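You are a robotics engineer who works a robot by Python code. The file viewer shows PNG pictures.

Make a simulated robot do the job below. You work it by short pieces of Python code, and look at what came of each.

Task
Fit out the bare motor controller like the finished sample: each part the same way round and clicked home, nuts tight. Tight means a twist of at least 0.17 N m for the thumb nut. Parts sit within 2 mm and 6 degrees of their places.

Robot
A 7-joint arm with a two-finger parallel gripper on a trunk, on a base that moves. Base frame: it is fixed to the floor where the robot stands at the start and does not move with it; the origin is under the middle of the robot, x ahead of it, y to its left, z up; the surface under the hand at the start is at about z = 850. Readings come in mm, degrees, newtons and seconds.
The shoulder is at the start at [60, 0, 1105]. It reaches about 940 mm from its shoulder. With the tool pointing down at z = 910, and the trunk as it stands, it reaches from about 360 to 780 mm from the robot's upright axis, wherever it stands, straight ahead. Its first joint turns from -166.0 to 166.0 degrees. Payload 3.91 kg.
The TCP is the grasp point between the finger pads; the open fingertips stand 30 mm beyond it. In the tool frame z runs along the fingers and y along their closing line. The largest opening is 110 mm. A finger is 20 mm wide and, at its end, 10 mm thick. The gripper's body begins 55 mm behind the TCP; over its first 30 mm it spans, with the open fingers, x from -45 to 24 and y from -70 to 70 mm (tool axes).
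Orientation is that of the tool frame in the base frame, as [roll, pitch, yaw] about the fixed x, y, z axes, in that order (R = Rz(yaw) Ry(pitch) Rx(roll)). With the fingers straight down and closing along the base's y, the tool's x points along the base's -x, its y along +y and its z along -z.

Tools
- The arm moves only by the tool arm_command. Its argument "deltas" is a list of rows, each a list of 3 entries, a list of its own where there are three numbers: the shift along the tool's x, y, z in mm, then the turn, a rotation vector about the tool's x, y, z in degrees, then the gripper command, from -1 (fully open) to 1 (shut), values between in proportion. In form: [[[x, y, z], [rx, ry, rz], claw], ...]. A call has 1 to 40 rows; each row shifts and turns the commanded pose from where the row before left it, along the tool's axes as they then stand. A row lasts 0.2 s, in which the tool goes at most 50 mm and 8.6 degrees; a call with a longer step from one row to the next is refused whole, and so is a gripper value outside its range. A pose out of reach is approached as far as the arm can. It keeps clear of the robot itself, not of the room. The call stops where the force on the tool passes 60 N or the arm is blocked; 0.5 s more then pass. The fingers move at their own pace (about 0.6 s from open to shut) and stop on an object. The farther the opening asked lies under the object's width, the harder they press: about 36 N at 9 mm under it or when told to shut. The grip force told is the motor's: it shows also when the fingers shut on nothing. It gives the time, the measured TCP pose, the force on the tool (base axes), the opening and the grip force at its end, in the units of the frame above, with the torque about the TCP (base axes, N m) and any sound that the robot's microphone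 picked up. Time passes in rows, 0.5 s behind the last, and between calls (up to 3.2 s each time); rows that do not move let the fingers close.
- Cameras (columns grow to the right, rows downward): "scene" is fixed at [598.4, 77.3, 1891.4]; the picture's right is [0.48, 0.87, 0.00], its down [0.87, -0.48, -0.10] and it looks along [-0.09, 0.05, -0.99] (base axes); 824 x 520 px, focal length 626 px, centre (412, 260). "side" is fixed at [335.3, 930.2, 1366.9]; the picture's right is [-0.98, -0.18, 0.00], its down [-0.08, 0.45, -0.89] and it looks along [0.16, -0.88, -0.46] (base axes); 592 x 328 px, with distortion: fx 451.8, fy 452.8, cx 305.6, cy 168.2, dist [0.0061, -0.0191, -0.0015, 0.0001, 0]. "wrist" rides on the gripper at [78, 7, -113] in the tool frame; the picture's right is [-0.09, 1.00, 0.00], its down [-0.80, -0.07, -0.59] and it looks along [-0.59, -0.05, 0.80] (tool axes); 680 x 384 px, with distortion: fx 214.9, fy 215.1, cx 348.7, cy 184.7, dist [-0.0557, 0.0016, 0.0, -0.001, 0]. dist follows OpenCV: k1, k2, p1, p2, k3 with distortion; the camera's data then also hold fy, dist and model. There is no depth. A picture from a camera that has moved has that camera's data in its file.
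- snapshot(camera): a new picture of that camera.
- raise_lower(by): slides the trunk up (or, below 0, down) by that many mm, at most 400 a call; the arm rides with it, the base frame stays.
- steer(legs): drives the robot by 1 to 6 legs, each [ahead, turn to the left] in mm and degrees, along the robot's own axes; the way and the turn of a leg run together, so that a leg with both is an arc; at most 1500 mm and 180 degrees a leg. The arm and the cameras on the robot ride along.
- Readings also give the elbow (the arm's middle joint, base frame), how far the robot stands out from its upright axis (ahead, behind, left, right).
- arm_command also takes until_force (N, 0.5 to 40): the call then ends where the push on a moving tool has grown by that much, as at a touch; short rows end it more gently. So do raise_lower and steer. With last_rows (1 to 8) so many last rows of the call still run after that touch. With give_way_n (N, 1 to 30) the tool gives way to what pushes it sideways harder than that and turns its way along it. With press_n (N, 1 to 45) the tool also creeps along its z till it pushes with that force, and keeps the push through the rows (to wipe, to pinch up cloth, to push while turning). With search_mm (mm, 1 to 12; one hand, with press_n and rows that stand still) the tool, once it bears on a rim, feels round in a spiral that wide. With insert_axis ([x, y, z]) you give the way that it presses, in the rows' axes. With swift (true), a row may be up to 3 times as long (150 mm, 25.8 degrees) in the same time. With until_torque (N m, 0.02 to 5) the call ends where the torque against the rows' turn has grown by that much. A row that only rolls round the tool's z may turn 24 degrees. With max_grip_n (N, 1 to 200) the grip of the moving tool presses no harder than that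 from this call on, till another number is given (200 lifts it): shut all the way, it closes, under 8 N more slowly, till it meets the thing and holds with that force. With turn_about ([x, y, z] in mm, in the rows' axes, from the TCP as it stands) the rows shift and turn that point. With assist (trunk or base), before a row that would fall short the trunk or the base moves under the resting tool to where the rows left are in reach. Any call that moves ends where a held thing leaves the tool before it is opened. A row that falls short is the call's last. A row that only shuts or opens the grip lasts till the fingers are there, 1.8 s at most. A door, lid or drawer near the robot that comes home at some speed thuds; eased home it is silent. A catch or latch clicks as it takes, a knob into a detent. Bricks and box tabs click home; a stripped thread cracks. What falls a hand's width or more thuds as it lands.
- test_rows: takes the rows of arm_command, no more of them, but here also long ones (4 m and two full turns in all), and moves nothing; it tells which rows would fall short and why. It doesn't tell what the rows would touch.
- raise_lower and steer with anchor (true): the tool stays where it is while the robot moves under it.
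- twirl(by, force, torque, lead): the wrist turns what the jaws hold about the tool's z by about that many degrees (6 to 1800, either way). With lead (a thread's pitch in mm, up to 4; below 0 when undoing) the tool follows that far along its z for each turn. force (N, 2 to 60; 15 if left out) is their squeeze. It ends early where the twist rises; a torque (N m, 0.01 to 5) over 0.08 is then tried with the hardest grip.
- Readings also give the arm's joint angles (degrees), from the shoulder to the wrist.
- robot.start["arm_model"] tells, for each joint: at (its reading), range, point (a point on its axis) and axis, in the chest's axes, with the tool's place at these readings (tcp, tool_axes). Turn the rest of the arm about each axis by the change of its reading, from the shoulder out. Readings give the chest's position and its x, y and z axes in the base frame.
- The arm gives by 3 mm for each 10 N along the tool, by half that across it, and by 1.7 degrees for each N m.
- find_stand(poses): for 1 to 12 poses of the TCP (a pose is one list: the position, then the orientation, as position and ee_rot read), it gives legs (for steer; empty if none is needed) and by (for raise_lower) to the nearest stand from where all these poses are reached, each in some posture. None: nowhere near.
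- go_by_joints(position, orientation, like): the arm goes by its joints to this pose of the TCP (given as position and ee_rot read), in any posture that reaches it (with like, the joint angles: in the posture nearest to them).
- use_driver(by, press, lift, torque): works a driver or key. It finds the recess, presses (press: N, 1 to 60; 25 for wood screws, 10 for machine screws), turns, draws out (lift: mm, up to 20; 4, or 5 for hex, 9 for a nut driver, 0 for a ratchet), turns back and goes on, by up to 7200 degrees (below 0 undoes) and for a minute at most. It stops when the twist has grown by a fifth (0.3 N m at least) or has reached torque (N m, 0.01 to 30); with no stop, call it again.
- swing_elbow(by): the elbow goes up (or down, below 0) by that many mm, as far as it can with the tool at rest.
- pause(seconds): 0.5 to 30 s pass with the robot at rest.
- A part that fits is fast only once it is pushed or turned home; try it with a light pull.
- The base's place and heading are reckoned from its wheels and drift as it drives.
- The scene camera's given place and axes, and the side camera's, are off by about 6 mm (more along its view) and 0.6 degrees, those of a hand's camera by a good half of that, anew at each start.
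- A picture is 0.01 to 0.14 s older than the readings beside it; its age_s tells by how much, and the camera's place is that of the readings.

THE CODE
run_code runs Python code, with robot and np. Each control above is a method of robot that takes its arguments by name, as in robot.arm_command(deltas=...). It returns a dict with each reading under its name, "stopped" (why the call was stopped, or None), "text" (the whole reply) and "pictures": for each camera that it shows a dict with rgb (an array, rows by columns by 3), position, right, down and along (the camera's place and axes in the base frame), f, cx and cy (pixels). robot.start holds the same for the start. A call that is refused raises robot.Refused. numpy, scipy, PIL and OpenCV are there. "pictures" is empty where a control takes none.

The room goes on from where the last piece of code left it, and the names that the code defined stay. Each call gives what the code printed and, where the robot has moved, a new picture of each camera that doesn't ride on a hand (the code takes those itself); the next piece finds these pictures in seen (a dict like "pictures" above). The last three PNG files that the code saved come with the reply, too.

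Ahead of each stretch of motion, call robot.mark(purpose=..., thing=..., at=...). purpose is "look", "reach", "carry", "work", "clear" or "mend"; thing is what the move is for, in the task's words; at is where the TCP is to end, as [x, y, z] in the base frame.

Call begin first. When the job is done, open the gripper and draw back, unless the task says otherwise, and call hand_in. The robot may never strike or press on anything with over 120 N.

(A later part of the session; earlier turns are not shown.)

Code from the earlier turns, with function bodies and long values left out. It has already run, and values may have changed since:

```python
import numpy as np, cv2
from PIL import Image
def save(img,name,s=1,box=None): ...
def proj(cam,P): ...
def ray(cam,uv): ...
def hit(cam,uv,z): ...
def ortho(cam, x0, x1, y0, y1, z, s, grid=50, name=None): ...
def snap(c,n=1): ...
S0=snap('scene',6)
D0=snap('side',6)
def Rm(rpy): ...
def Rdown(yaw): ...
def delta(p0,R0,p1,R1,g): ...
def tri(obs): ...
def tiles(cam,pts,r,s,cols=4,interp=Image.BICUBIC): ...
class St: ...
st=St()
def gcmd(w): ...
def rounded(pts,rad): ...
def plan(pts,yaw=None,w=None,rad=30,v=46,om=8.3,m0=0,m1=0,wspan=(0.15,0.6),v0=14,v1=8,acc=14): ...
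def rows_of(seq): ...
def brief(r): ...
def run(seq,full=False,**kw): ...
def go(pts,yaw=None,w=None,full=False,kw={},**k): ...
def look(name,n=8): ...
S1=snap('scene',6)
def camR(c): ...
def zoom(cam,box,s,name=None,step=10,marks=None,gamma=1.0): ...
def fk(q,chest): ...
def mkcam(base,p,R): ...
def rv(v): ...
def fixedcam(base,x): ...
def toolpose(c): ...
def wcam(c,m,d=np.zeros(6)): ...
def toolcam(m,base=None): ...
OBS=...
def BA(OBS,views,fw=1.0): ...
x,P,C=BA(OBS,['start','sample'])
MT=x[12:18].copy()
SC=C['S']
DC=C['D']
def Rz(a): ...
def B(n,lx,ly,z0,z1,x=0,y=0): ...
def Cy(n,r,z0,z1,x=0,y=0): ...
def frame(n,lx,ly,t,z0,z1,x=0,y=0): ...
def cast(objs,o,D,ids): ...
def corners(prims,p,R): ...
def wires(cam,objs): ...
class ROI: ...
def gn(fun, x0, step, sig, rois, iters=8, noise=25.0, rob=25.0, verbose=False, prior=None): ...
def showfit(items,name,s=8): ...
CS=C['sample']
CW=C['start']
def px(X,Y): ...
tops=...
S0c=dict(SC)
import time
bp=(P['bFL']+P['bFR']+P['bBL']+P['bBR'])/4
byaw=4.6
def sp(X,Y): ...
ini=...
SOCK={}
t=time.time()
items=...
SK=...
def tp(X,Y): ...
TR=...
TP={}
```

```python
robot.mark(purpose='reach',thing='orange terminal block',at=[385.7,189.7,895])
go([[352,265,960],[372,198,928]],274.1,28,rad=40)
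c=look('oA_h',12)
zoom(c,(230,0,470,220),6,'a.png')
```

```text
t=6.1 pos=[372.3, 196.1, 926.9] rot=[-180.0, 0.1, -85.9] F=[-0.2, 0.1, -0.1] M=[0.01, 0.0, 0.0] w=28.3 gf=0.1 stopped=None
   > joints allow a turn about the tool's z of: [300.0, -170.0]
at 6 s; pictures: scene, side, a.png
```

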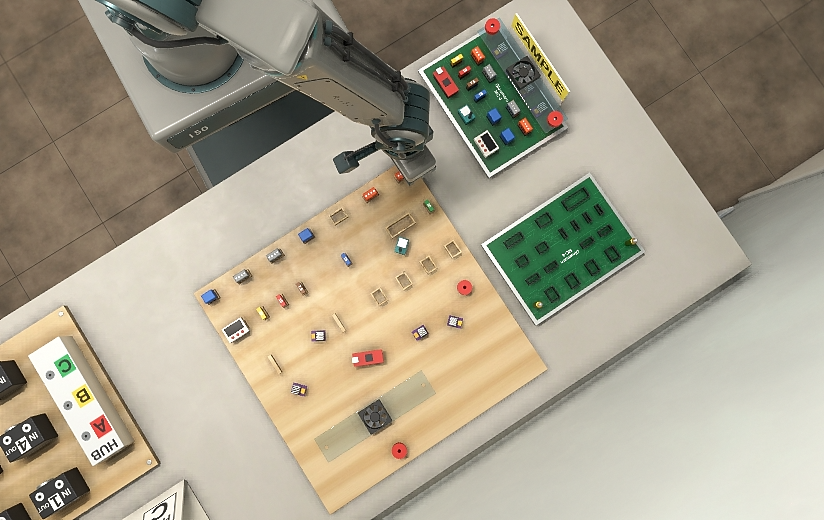

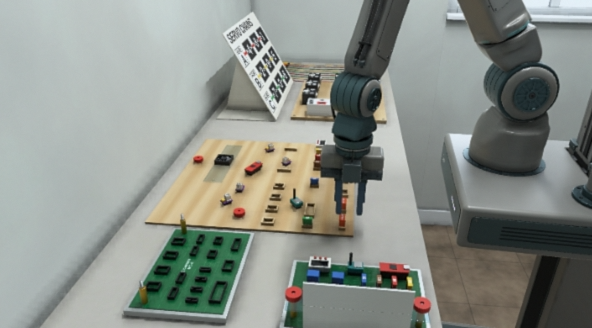

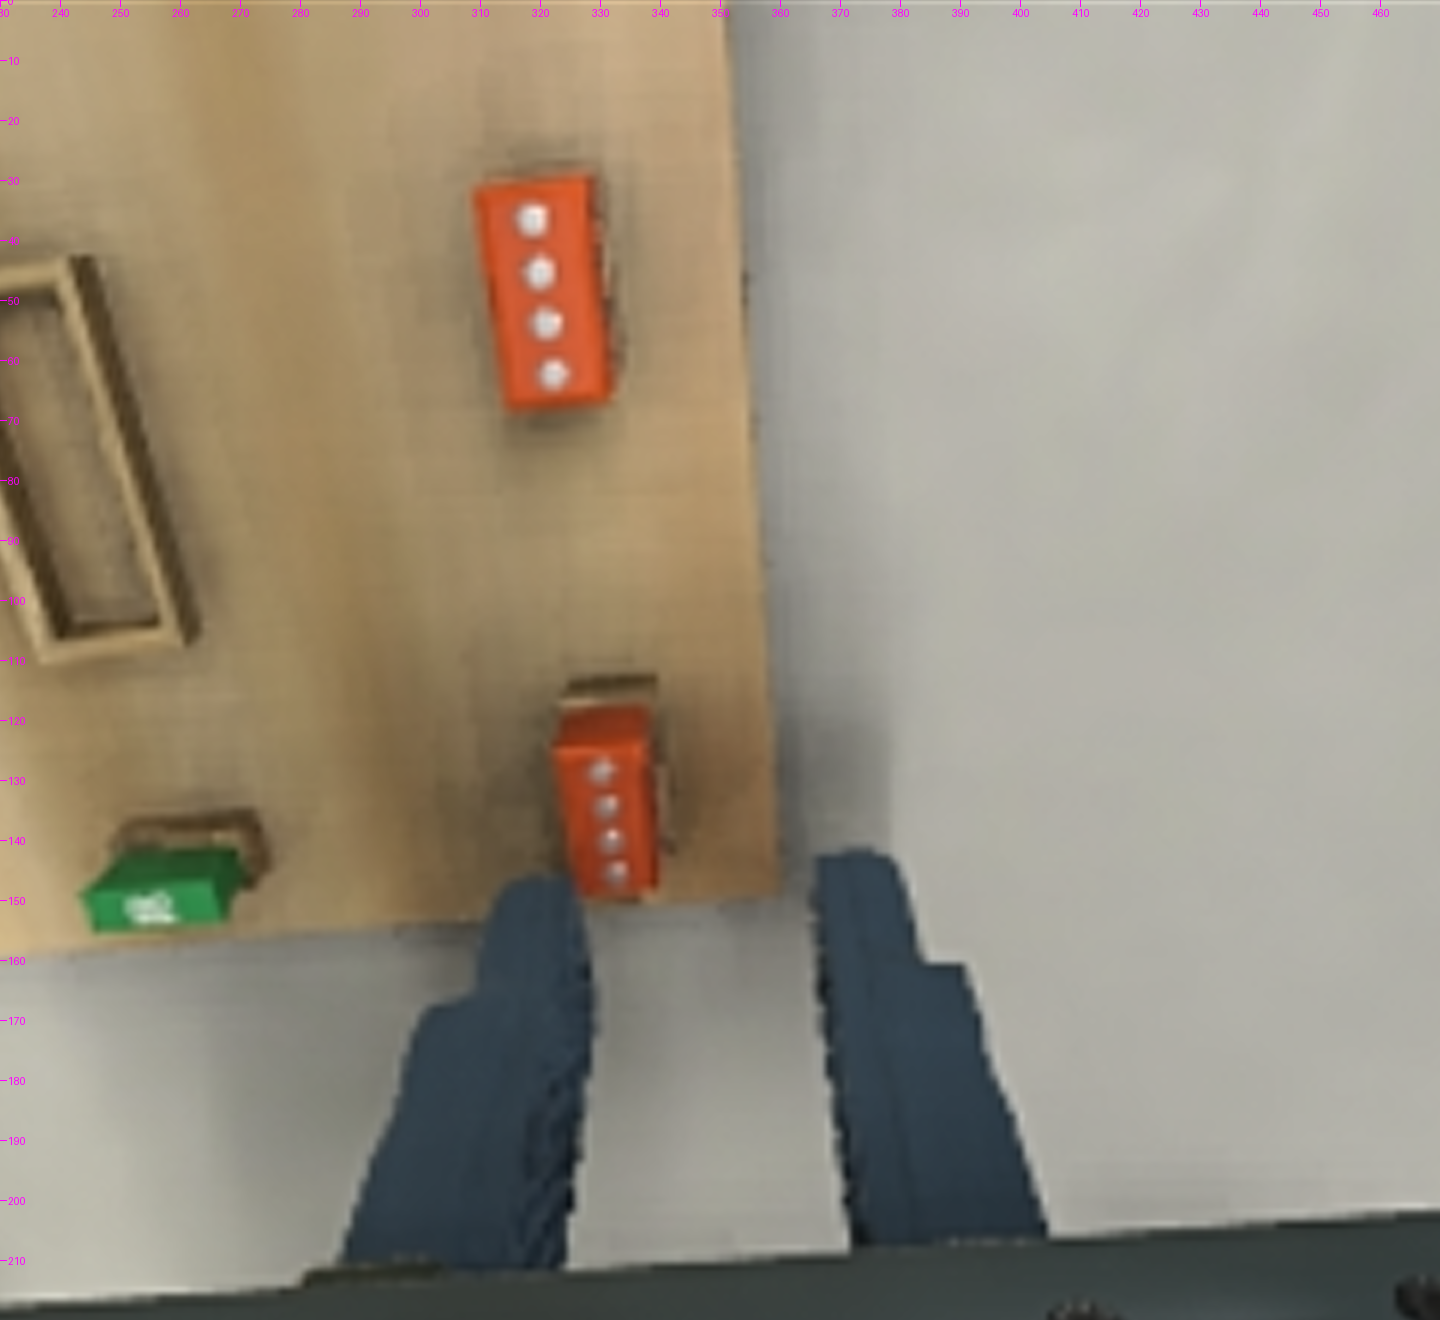

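```python
tc=toolcam(MT)
def hitx(uv,x):
    d=ray(tc,np.array(uv,float)); return tc['position']+d*(x-tc['position'][0])/d[0]
for uv in((391,161),(384,160.3),(379,142.5),(366,142.7),(404.5,205),(300.5,168.3),(309.5,165),(312.5,147.5),(325,145.8),(287,211)): print(uv,hitx(uv,10),hitx(uv,8))
def fingers(w): return [B('f1',20,10,-55,30,0,w/2+5),B('f2',20,10,-55,30,0,-w/2-5),B('f3',20,16,-55,8,0,w/2+8),B('f4',20,16,-55,8,0,-w/2-8)]
def fmask(w,d=1):
    m=np.zeros((384,680),np.uint8); tc=toolcam(MT)
    for pr in fingers(w): cv2.fillConvexPoly(m,cv2.convexHull(np.round(proj(tc,corners([pr],np.zeros(3),np.eye(3)))*16).astype(np.int32)),1,shift=4)
    cv2.fillConvexPoly(m,np.array([(150,222),(520,196),(580,384),(120,384)],np.int32),1)
    if d: m=cv2.dilate(m,np.ones((2*d+1,2*d+1),np.uint8))
    return m==0
def term(l=22.5,w=12,h=22.5,o=1): return [B('body',w,l,7,h),B('plug',6,18.5,0,7)]+[Cy('scr',1.6,h,h+.2,o,y) for y in(-7.6,-2.54,2.54,7.6)]
cam=wcam(c,MT); print(toolpose(c)[0],c['cmd'])
items=[]
for k in('oA','oB'):
    mk=lambda x:[(term(x[4],x[5],22.5,x[6])+frame('n',12,24,2,0,5),np.array([x[0],x[1],x[2]]),Rz(x[3]))]
    x0=[*TP[k][:3],184.1,22.5,12,1]; pts=corners(*mk(x0)[0])
    rr=[(ROI(cam,pts,mask=fmask(28.3)),cam),(ROI(CS,pts),CS)][:1]
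    x,sd,e=gn(lambda x:[a.res(c_,mk(x)) for a,c_ in rr],x0,[.3,.3,.4,1,.4,.4,.3],[4,4,.3,4,1,1,1],[a for a,c_ in rr],noise=12,iters=12)
    print(k,x,sd,e,TP[k]); items+=[(a,c_,mk(x)) for a,c_ in rr]
showfit(items,'a.png')
zoom(c,(270,100,420,220),8,'b.png',marks=wires(tc,[(fingers(28.3),np.zeros(3),np.eye(3))]))
```

```text
(391, 161) [10.   28.51  1.35] [ 8.   29.1   4.67]
(384, 160.3) [10.   24.36  2.83] [ 8.   24.83  6.19]
(379, 142.5) [10.   24.19 28.41] [ 8.   24.65 32.51]
(366, 142.7) [10.   14.85 29.77] [ 8.   15.04 33.9 ]
(404.5, 205) [ 10.    28.38 -39.32] [  8.    28.96 -37.17]
(300.5, 168.3) [ 10.   -28.56   0.96] [  8.   -29.61   4.27]
(309.5, 165) [ 10.   -23.23   4.16] [  8.   -24.13   7.56]
(312.5, 147.5) [ 10.   -24.68  29.11] [  8.   -25.62  33.22]
(325, 145.8) [ 10.   -15.45  30.18] [  8.   -16.12  34.33]
(287, 211) [ 10.   -28.22 -38.03] [  8.   -29.26 -35.84]
[373.11 196.92 926.74] (array([372., 198., 928.]), 274.1)
oA [386.06 190.13 853.87 183.71  22.06  11.54   0.21] [0.04 0.06 0.13 0.17 0.1  0.07 0.05] 13.033738987657859 [385.67 189.68 852.6    4.1 ]
oB [389.64 127.9  852.61 183.77  22.11  12.02   0.19] [0.03 0.02 0.13 0.1  0.07 0.06 0.03] 10.801828814906774 [389.75 127.13 852.6    4.1 ]
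at 6 s; pictures: a.png, b.png
```

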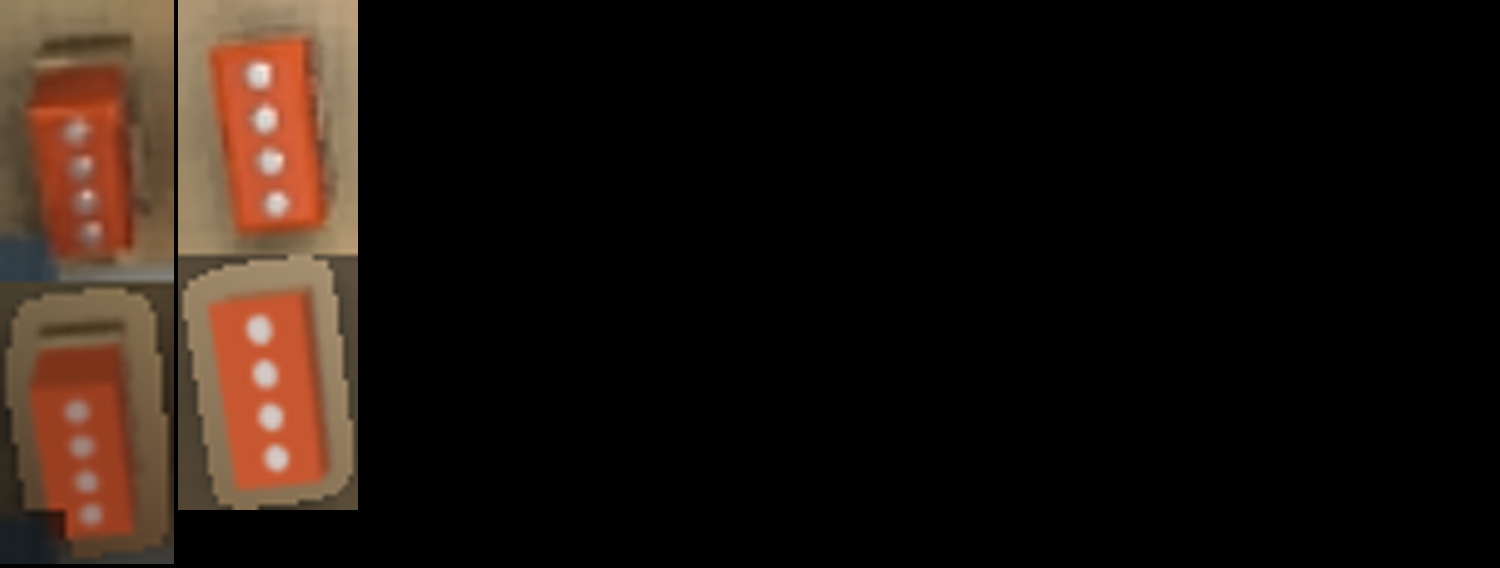

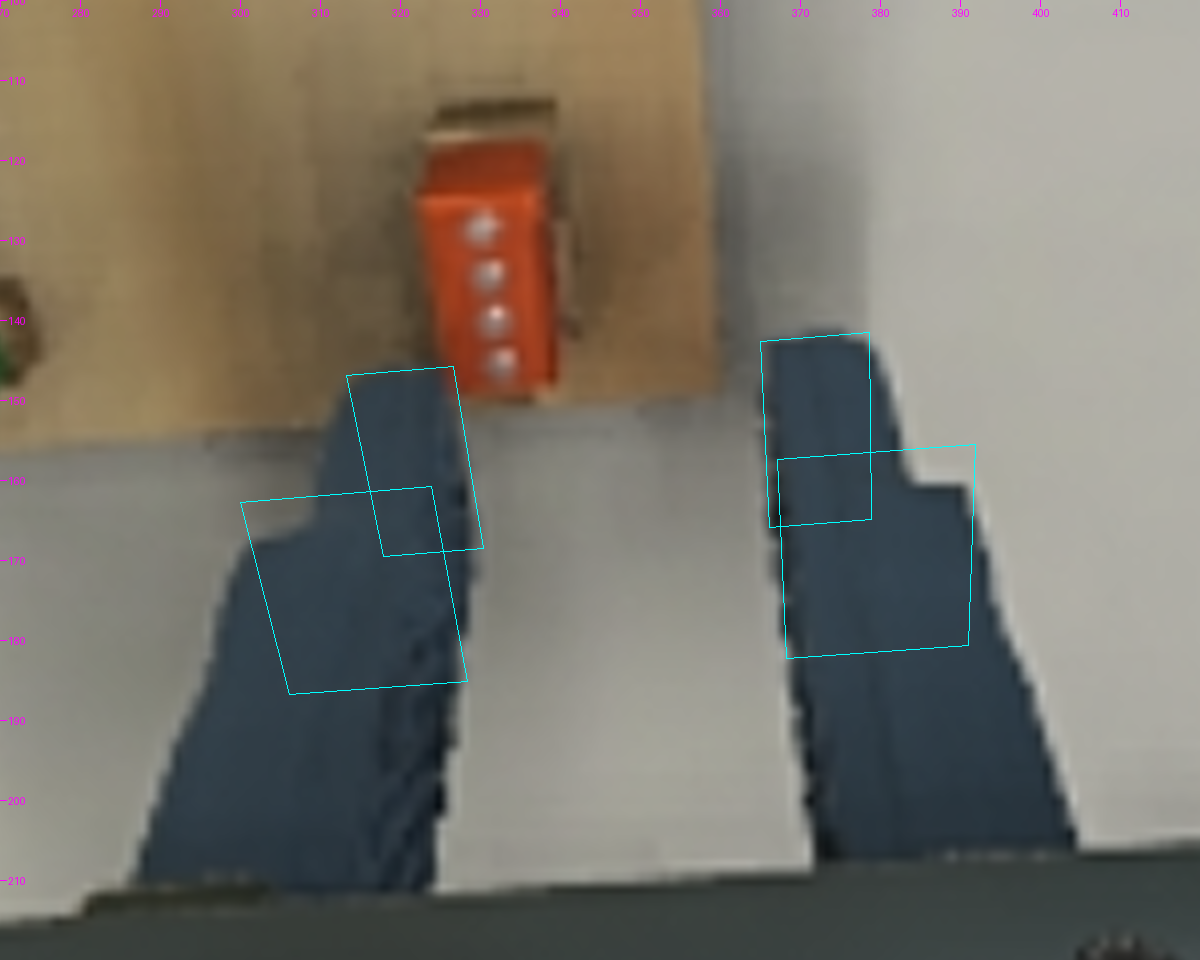

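```python
def term(hz=11.5,hh=4,side=-1,l=22.2,w=12,h=22.5):
    ys=(-7.6,-2.54,2.54,7.6)
    return [B('body',w,l,7,h),B('plug',6,18.5,0,7)]+[Cy('scr',1.6,h,h+.2,0,y) for y in ys]+([B('hole',.1,3.2,hz-hh/2,hz+hh/2,side*w/2,y) for y in ys] if side else [])
items=[]
for nm,q in(('to',(271.3,397.1)),('tg',(307.1,399.1))):
    mk=lambda x:[(term(x[4],x[5],-1,h=x[6])+frame('s',10.3,22.8,2,0,7),np.array([x[0],x[1],x[2]]),Rz(x[3]))]
    x0=[*q,860.3,93.5,12,4,22.5]; pts=corners(*mk(x0)[0]); rr=[(ROI(c_,pts),c_) for c_ in(CS,S0c)]
    x,sd,e=gn(lambda x:[a.res(c_,mk(x)) for a,c_ in rr],x0,[.3,.3,.4,1,.7,.7,.4],[4,4,.2,4,3,2,2],[a for a,c_ in rr],noise=12,iters=12); print(nm,x,e); items+=[(a,c_,mk(x)) for a,c_ in rr]
hz,hh=x[4],x[5]
for k in('oA','oB','gA','gB'):
  for cn,c_ in(('scene',SC),('wrist',cam),('start',CW)):
    if cn=='wrist' and k[0]=='g': continue
    out=[]
    for side in(1,-1):   # base +x or -x
        mk=lambda x:[(term(hz,hh,side)+frame('n',12,24,2,0,5),np.array([x[0],x[1],x[2]]),Rz(x[3]))]
        x0=[*TP[k][:3],4.1]; a=ROI(c_,corners(*mk(x0)[0]),pad=2,ss=5,mask=fmask(28.3) if cn=='wrist' else None)
        x,sd,e=gn(lambda x:[a.res(c_,mk(x))],x0,[.4,.4,.4,1],[4,4,.5,1],[a],noise=12,iters=8); out.append(round(e,2))
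    print(k,cn,'holes +x / -x rms',out)
showfit(items,'a.png')
zoom(c,(300,20,345,75),20,'b.png',gamma=.8)
ortho(SC,370,420,-140,210,868,4.2,name='c.png',grid=0)
```

```text
to [271.14 396.68 860.5   93.21  12.27   7.2   22.49] 14.116298830132136
tg [307.01 398.98 860.53  93.96  13.97   4.98  22.07] 13.202100075603362
oA scene holes +x / -x rms [17.71, 17.89]
oA wrist holes +x / -x rms [11.68, 11.66]
oA start holes +x / -x rms [9.69, 9.78]
oB scene holes +x / -x rms [21.53, 21.83]
oB wrist holes +x / -x rms [10.65, 10.58]
oB start holes +x / -x rms [10.38, 10.46]
gA scene holes +x / -x rms [26.45, 26.4]
gA start holes +x / -x rms [9.02, 9.07]
gB scene holes +x / -x rms [25.52, 25.69]
gB start holes +x / -x rms [10.83, 10.36]
at 6 s; pictures: a.png, b.png, c.png
```

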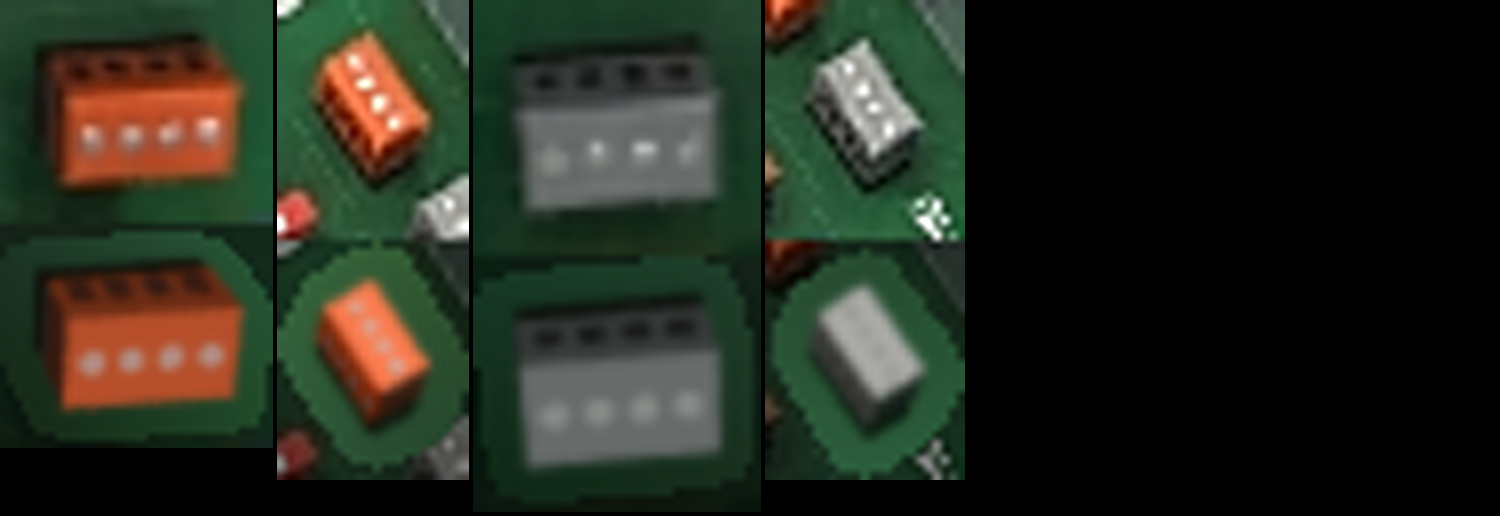

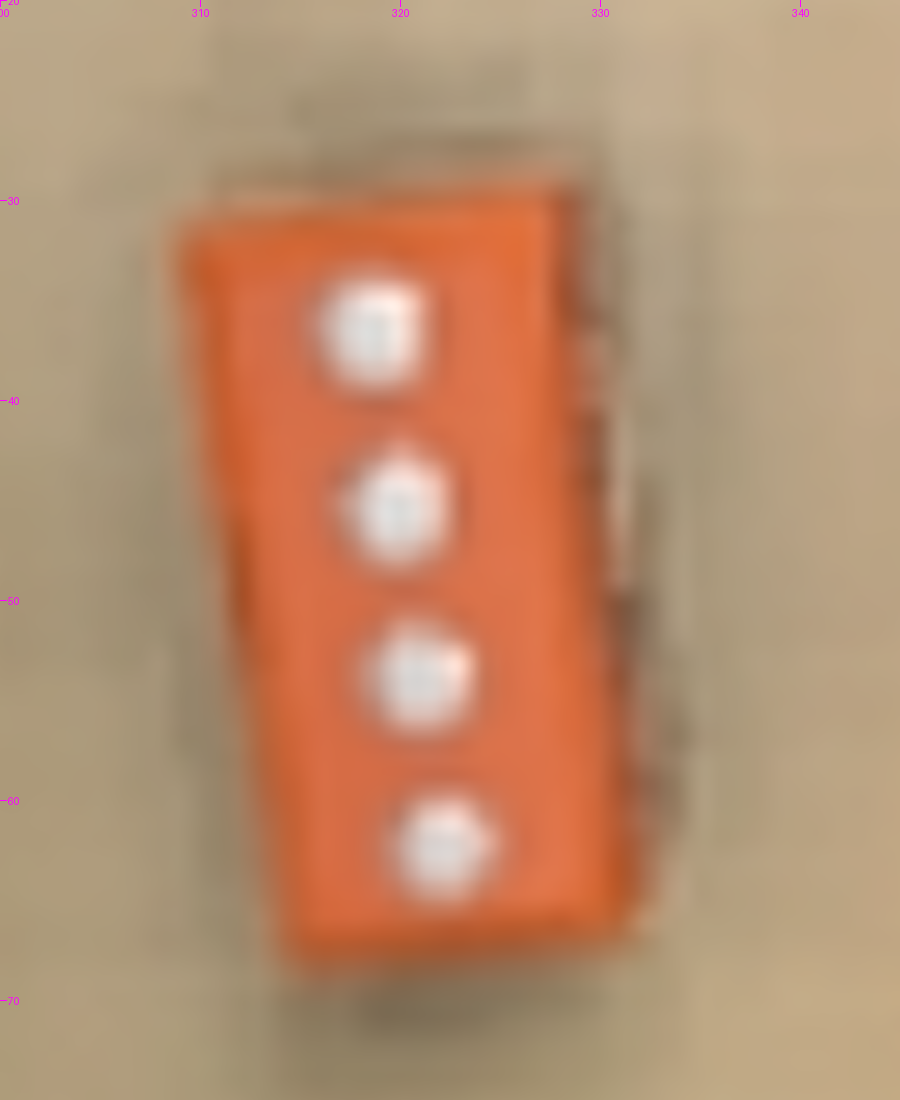

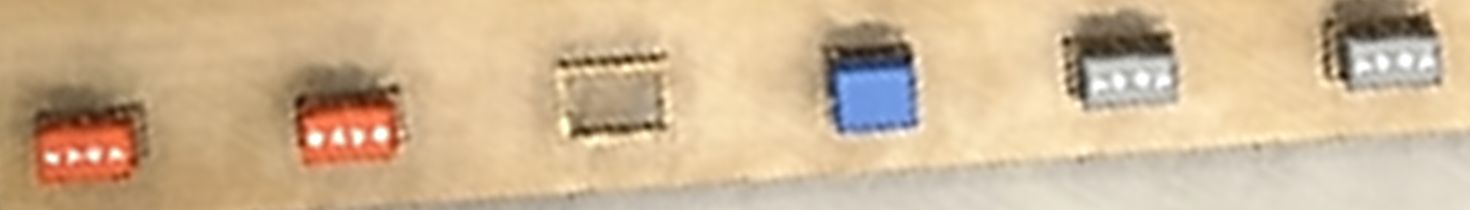

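```python
def fingers(w): return [B('f1',20,10,-55,30,0,w/2+5),B('f2',20,10,-55,30,0,-w/2-5),B('f3',20,15,-55,2,0,w/2+7.5),B('f4',20,15,-55,2,0,-w/2-7.5)]
robot.mark(purpose='reach',thing='orange terminal block',at=[386,190.3,895])
go([[386,190.3,916]],183.9,34,wspan=(0.1,0.8))
c=look('oA_h2',12); print(toolpose(c)[0])
zoom(c,(0,60,450,220),3.4,'a.png'); zoom(c,(200,90,420,200),7,'b.png')
```

```text
t=8.7 pos=[387.3, 191.9, 915.6] rot=[-179.9, 0.0, -176.2] F=[0.2, 0.9, 0.0] M=[-0.01, 0.0, 0.01] w=34.1 gf=0.0 stopped=None
   > joints allow a turn about the tool's z of: [210.0, -260.0]
[387.54 191.23 915.26]
at 9 s; pictures: scene, side, a.png, b.png
```

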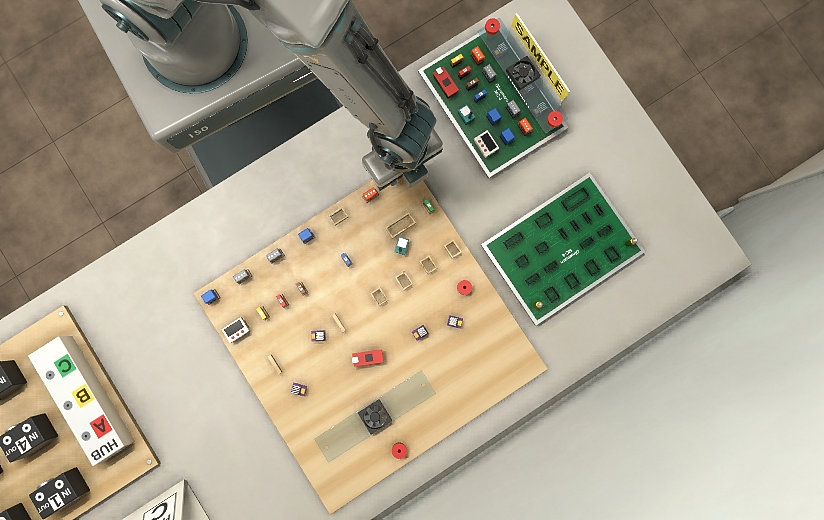

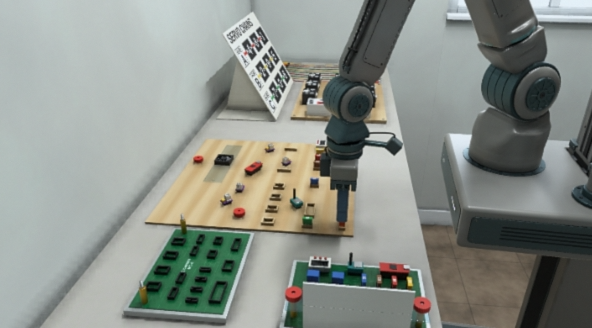

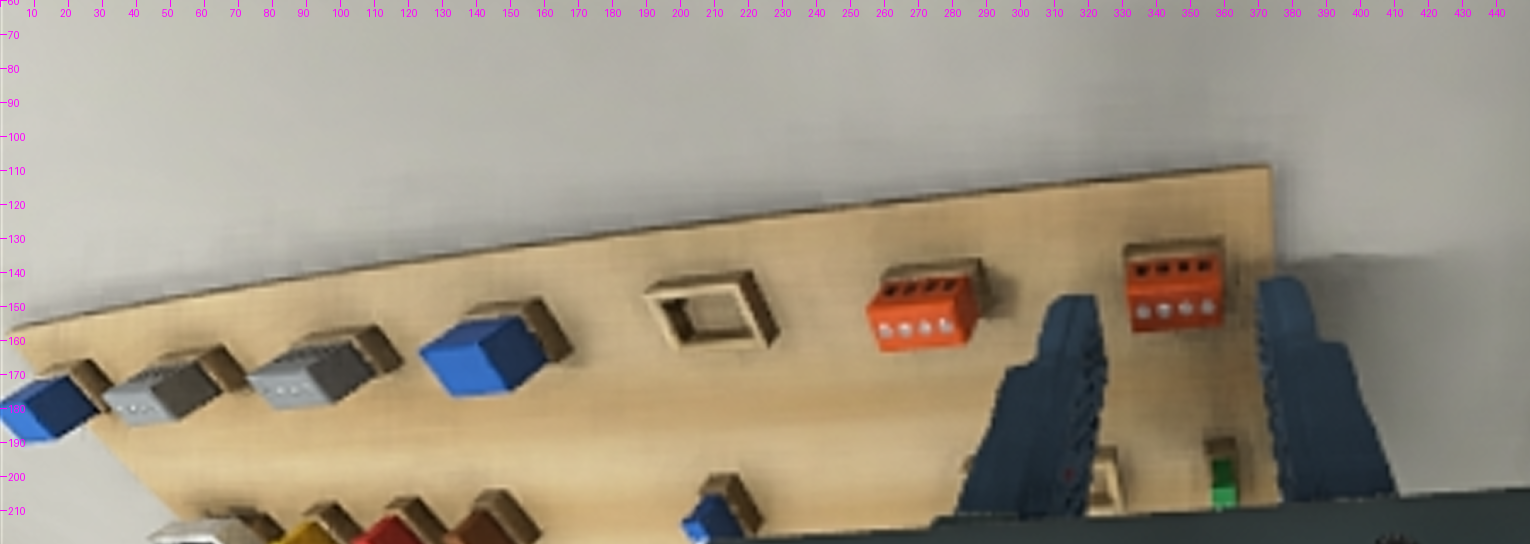

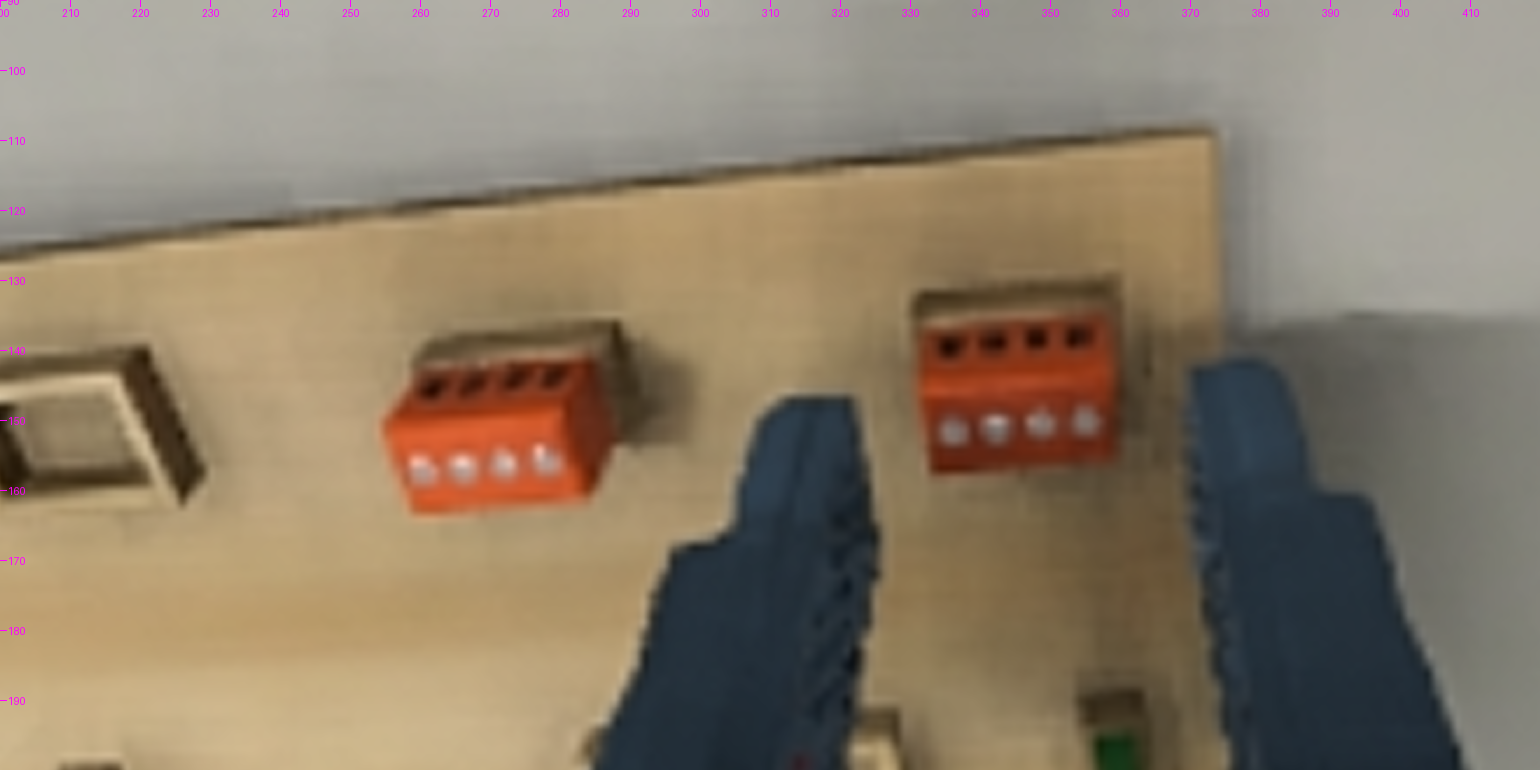

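```python
zoom(c,(20,140,130,195),13,'a.png',gamma=.8)
cam2=wcam(c,MT); items=[]
for k in('oA','oB'):
    mk=lambda x:[(term(x[7],3.2,-1,x[4],x[5],x[6])+frame('n',x[8],x[9],2,0,x[10]),np.array([x[0],x[1],x[2]]),Rz(x[3]))]
    x0=[*TP[k][:3],4,22.1,12,22.5,12,11,23,6]; pts=corners(*mk(x0)[0])
    for cs in([(cam2,34.1)],[(cam2,34.1),(cam,28.3)]):
        rr=[(ROI(c_,pts,mask=fmask(w_)),c_) for c_,w_ in cs]
        x,sd,e=gn(lambda x:[a.res(c_,mk(x)) for a,c_ in rr],x0,[.3,.3,.4,1,.4,.4,.4,.6,.5,.5,.6],[4,4,.05 if len(cs)==1 else 3,4,1,1,2,3,2,2,2],[a for a,c_ in rr],noise=12,iters=14)
        print(k,x,e)
    items+=[(a,c_,mk(x)) for a,c_ in rr]
showfit(items,'b.png')
```

```text
oA [387.77 189.94 852.61   3.53  21.84  10.95  23.52   5.26  14.88  25.94   2.82] 13.643372597076842
oA [385.93 189.82 855.49   2.87  21.32  11.64  23.25   7.36  13.45  25.23   5.78] 13.85542345261114
oB [390.76 127.84 852.55   3.64  20.98  12.49  24.12   8.67  12.62  25.77   9.71] 12.615248928640925
oB [389.49 127.91 853.96   3.19  21.48  11.89  23.7    9.44  11.35  25.87  10.32] 14.24189943812427
at 9 s; pictures: a.png, b.png
```

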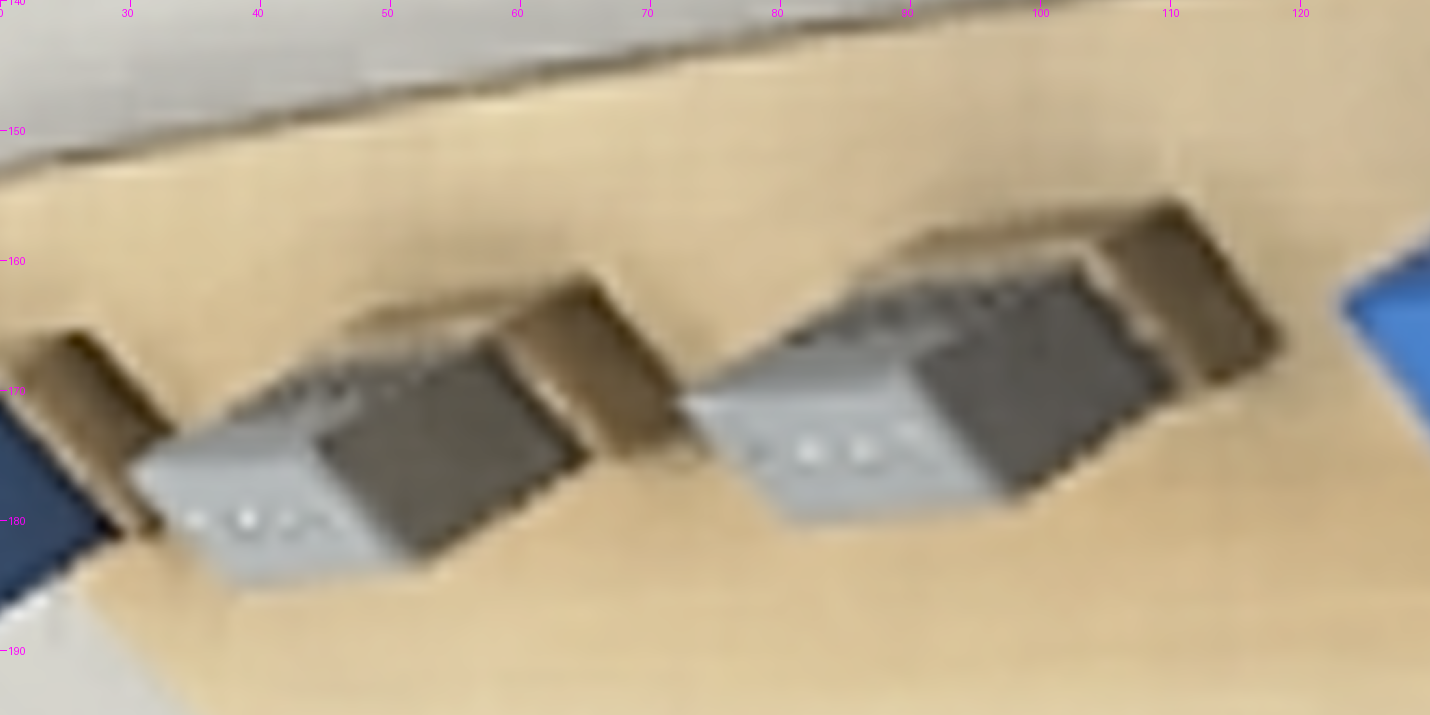

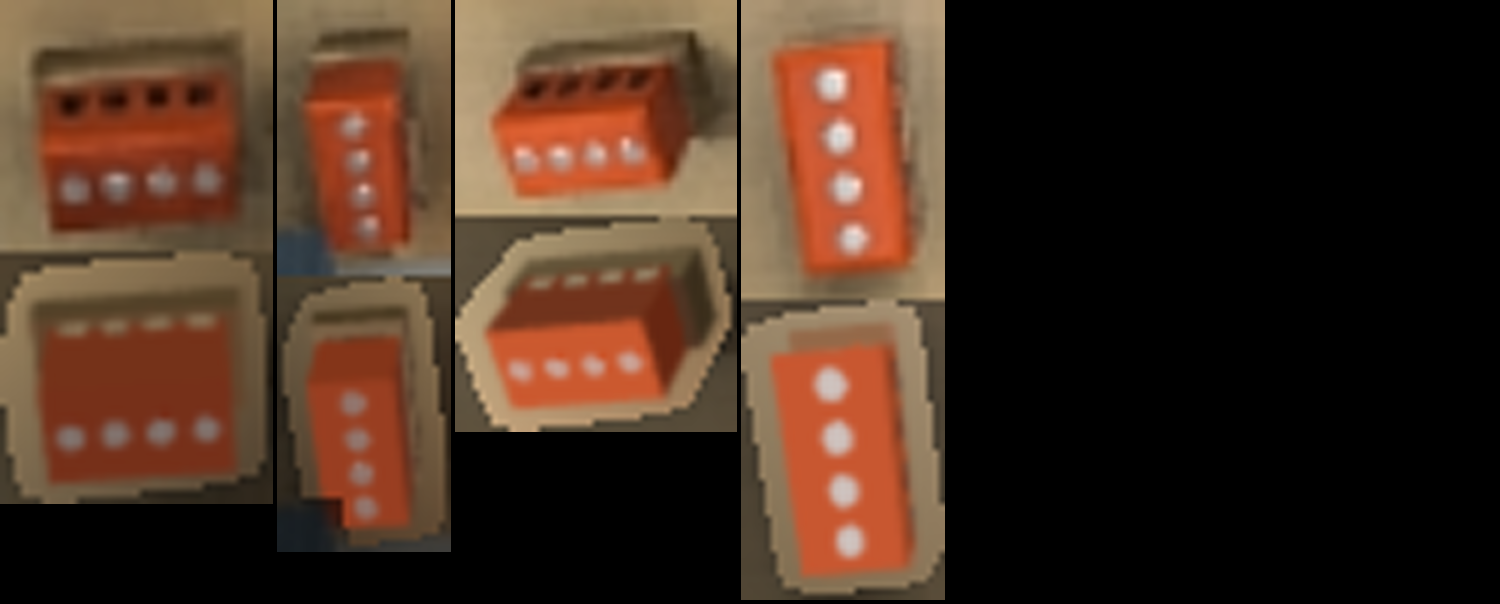

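```python
def blob(cam,uv,r=2.6,ch=lambda im:im[...,2]):
    im=ch(cam['rgb'].astype(float)); u,v=uv
    for _ in range(4):
        yy,xx=np.mgrid[int(v)-6:int(v)+8,int(u)-6:int(u)+8]; m=np.hypot(xx-u,yy-v)<r+1; p=im[yy,xx]; lo,hi=np.percentile(p[m],10),np.percentile(p[m],75); w=np.clip((p-lo)/(hi-lo)-.2,0,.8)*m
        u,v=(w*xx).sum()/w.sum(),(w*yy).sum()/w.sum()
    return (u,v)
A1=[(330.2,128.3),(331,134.2),(332,140),(332.8,145.3)]; A2=[(336.2,151.6),(342.3,151),(348.6,150.5),(355,150.1)]
B1=[(318.7,36.5),(319.9,45.5),(321,54),(322.2,62.3)]; B2=[(260.3,157),(266.1,156.7),(271.9,156.2),(278,155.8)]
for n,(a,b) in (('A',(A1,A2)),('B',(B1,B2))):
    for i in range(4):
        u1,u2=blob(cam,a[i],2.2 if n=='A' else 3),blob(cam2,b[i],2.2); print(n,tri([(cam,u1),(cam2,u2)])); OBS['scr%s%d'%(n,i)]={'oA_h':u1,'oA_h2':u2}
OBS['tN+']['oA_h']=(359.7,149.3); OBS['tN+']['oA_h2']=(373.6,108.9); OBS['tN-']['oA_h2']=(3.5,156.3)
x,P,C=BA(OBS,['start','sample','oA_h','oA_h2']); print(x.reshape(-1,6))
for n in ('tN+','tN-','tF+','bFL','scrA0','scrB3','f15'): print(n,P[n],{k:(proj(C[k],P[n])-uv).round(1).tolist() for k,uv in OBS[n].items()})
for k in('oA','oB'):
    mk=lambda x:[(term(x[7],3.2,-1,x[4],x[5],x[6])+frame('n',x[8],x[9],2,x[11],x[10]),np.array([x[0],x[1],x[2]]),Rz(x[3]))]
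    x0=[*TP[k][:2],855.5,3.7,22,12,22.5,12,11.5,24,6,-1]; pts=corners(*mk(x0)[0])
    rr=[(ROI(c_,pts,mask=fmask(w_)),c_) for c_,w_ in [(C['oA_h2'],34.1),(C['oA_h'],28.3)]]
    y,sd,e=gn(lambda x:[a.res(c_,mk(x)) for a,c_ in rr],x0,[.3,.3,.4,1,.4,.4,.4,.6,.5,.5,.6,.6],[4,4,3,4,1,1,2,3,2,2,2,2],[a for a,c_ in rr],noise=12,iters=14)
    print(k,y,e); items=[(a,c_,mk(y)) for a,c_ in rr]+items[:2]*(k=='oB')
showfit(items,'b.png')
```

```text
A (array([386.6, 182.4, 878.6]), [array([-0.4,  0.5]), array([-0.4, -0.5])])
A (array([386.1, 187.2, 878.9]), [array([-0.3,  0.3]), array([-0.3, -0.3])])
A (array([385.9, 192.2, 878.6]), [array([-0.3,  0.4]), array([-0.3, -0.4])])
A (array([385.5, 197.1, 878.9]), [array([-0.4,  0.4]), array([-0.4, -0.5])])
B (array([390.1, 120.6, 878.1]), [array([-0.6,  0.7]), array([-0.6, -0.5])])
B (array([389.7, 125.6, 878.5]), [array([-0.6,  0.7]), array([-0.6, -0.5])])
B (array([389.4, 130.5, 878.5]), [array([-0.6,  0.7]), array([-0.5, -0.5])])
B (array([389. , 135.5, 878.8]), [array([-0.6,  0.6]), array([-0.5, -0.5])])
[[ 1.84  0.68 -6.63  0.37 -0.47  0.02]
 [-6.66  3.26  3.54  0.3   0.08 -0.19]
 [ 1.55  1.24 -0.85 -0.04 -0.2   0.02]
 [ 0.04  0.05  0.02  0.   -0.01  0.01]
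 [ 0.07 -0.03 -0.    0.01 -0.   -0.02]
 [ 0.2   0.1  -0.03 -0.   -0.    0.02]
 [-0.39 -0.12  0.01 -0.01  0.01 -0.02]]
tN+ [361.57 213.34 853.14] {'S': [0.3, 0.1], 'start': [-0.0, 0.1], 'D': [0.1, -0.3], 'oA_h': [0.3, -0.5], 'oA_h2': [0.3, 0.1]}
tN- [ 390.9  -206.11  848.8 ] {'S': [0.1, 0.0], 'start': [-0.1, 0.2], 'D': [0.4, 0.2], 'oA_h2': [-0.0, 0.0]}
tF+ [779.49 241.95 853.61] {'S': [0.1, 0.1], 'D': [0.2, 0.0]}
bFL [538.29 460.51 861.15] {'S': [-0.4, -0.0], 'start': [-0.2, -0.3], 'D': [-0.5, -0.1], 'sample': [0.1, 0.3]}
scrA0 [386.8  182.2  877.81] {'oA_h': [-0.1, 0.1], 'oA_h2': [-0.0, -0.1]}
scrB3 [389.14 135.03 878.1 ] {'oA_h': [-0.1, 0.1], 'oA_h2': [-0.1, -0.1]}
f15 [333.41 366.05 882.66] {'S': [0.0, -0.1], 'start': [-0.1, 0.1], 'sample': [0.1, 0.0], 'D': [0.0, -0.1]}
oA [386.33 189.64 855.54   3.59  21.78  11.22  22.17  11.75  15.77  25.49   6.49   0.16] 12.798811372142662
oB [389.78 127.61 856.38   3.89  21.27  11.87  20.97  11.71  12.5   25.78   7.64  -3.6 ] 11.628179117300187
at 9 s; pictures: b.png
```

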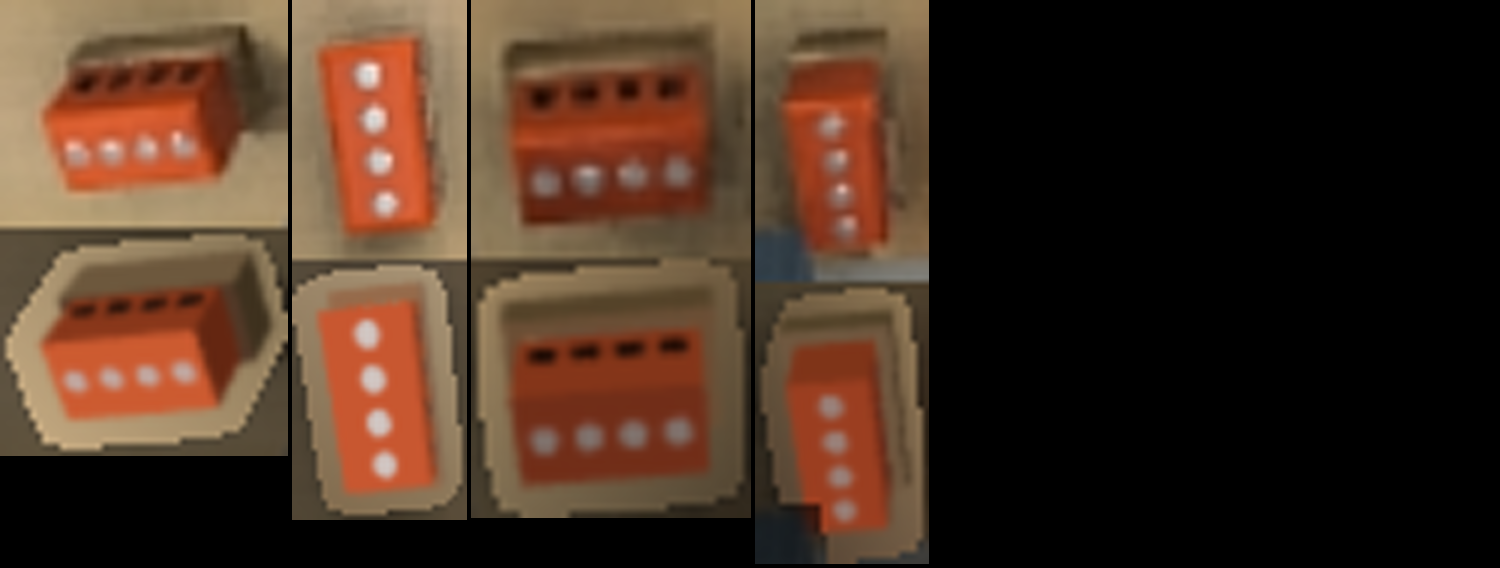

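```python
MT=x[12:18].copy(); SC=dict(C['S']); SC['rgb']=S1['rgb']; DC=C['D']
def grasp(target,yaw=None,wclose=0,kw={}):
    seq=plan([target],yaw,v=12,v0=8,v1=5); seq.append((seq[-1][0],seq[-1][1],wclose)); return run(seq,kw and False,**kw)
tgt=st.p+np.array([386.33,189.64,898])-np.array([387.15,191.11,915.27])
robot.mark(purpose='reach',thing='orange terminal block',at=[386.3,189.6,898])
grasp(tgt,183.8)
c=look('oA_g',12); print(toolpose(c)[0],st.p)
zoom(c,(230,110,420,220),8,'a.png')
```

```text
t=10.0 pos=[386.5, 188.4, 899.3] rot=[-179.9, 0.0, -176.2] F=[-0.5, 0.2, 0.3] M=[-0.02, 0.02, -0.01] w=20.7 gf=36.2 stopped=None
   > joints allow a turn about the tool's z of: [210.0, -260.0]
[386.1  188.41 899.13] [385.18 188.83 898.73]
at 10 s; pictures: scene, side, a.png
```

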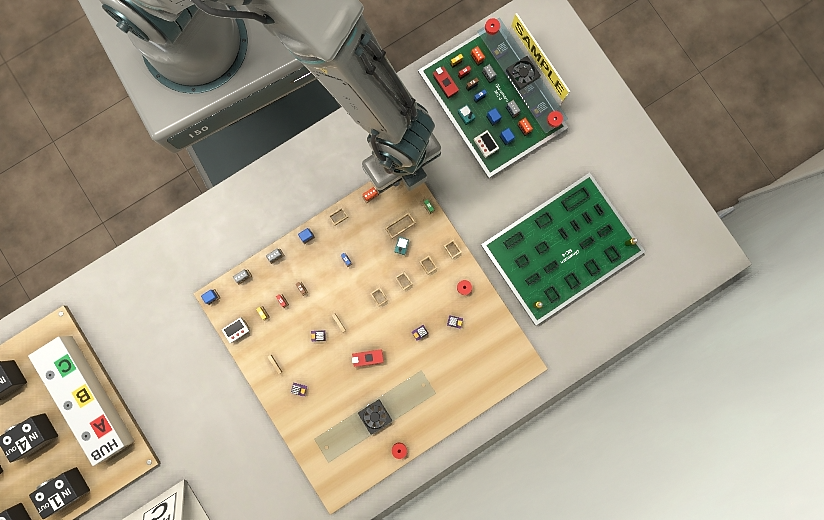

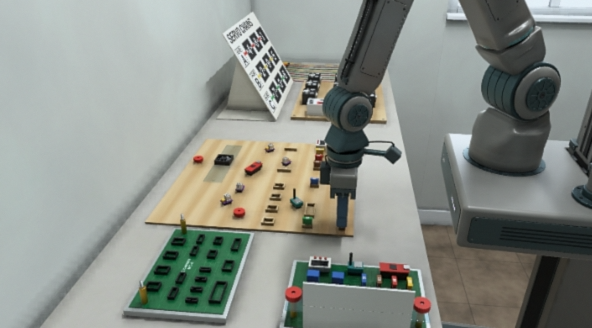

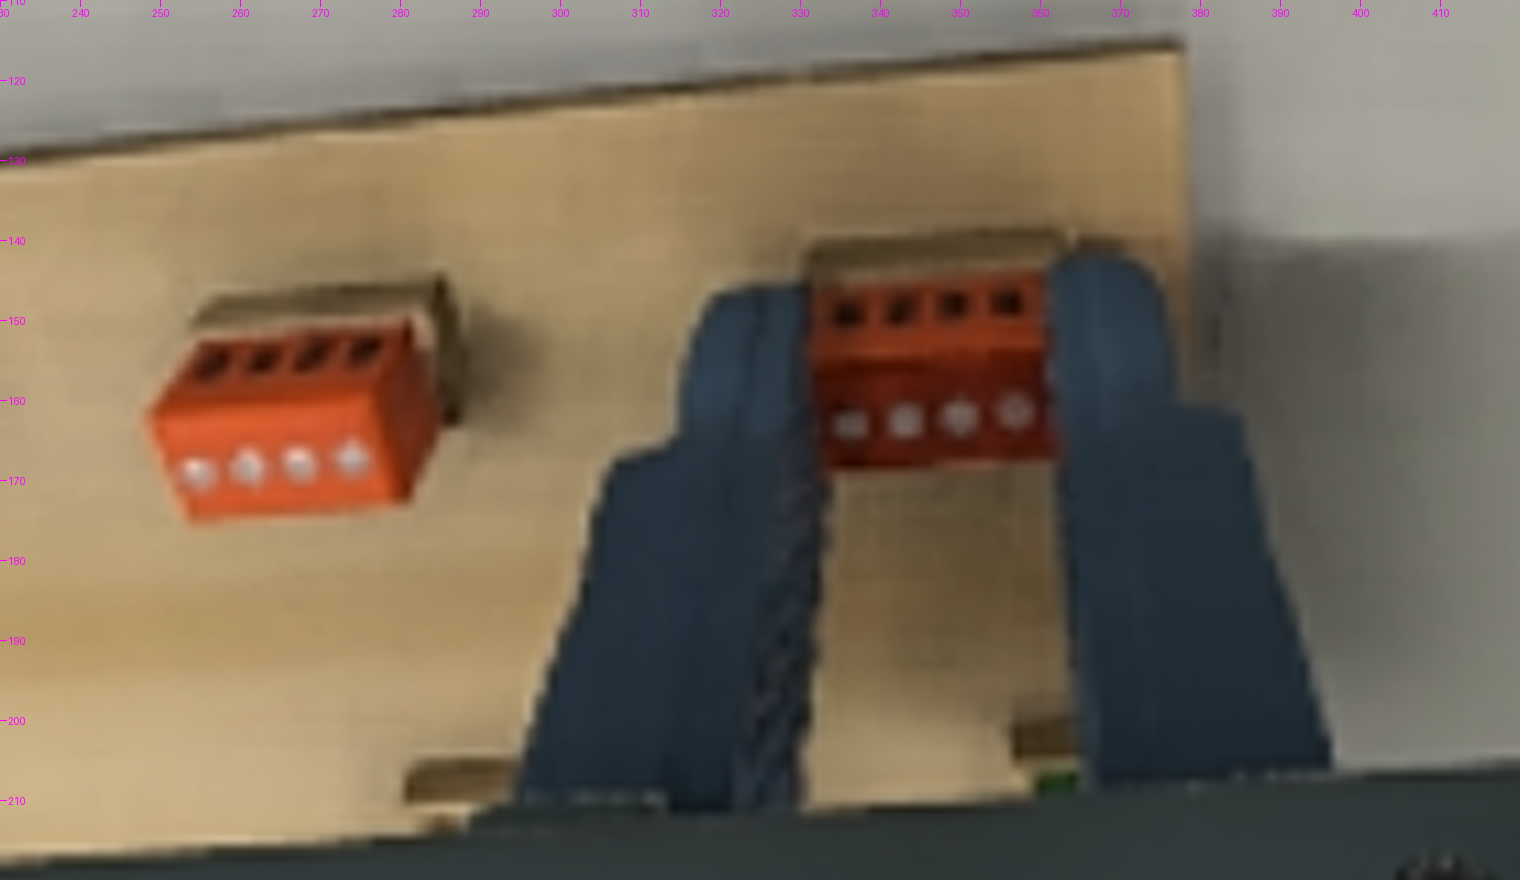

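```python
bp=(P['bFL']+P['bFR']+P['bBL']+P['bBR'])/4; print(bp)
def sock(k,z=0): return bp+Rz(byaw)@np.array([SK[k][0],SK[k][1],z])
s=sock('to1'); print(s)
robot.mark(purpose='carry',thing='orange terminal block',at=[s[0],s[1],906])
go([[st.p[0],st.p[1],965],[s[0],s[1],965],[s[0],s[1],924]],184.6,rad=38,v0=8)
c=look('oA_s',12); print(toolpose(c)[0],st.p)
save(c['rgb'],'a.png',2.2)
zoom(c,(270,90,420,220),9,'b.png',gamma=.7)
```

```text
[620.52 362.96 860.95]
[640.25 292.32 860.95]
t=12.6 pos=[639.5, 293.4, 922.6] rot=[179.9, -0.1, -175.7] F=[-0.4, -0.1, 0.2] M=[0.03, -0.01, -0.02] w=20.7 gf=35.6 stopped=None
   > joints allow a turn about the tool's z of: [170.0, -220.0]
[640.   293.31 922.77] [640.25 292.32 924.  ]
at 13 s; pictures: scene, side, a.png, b.png
```

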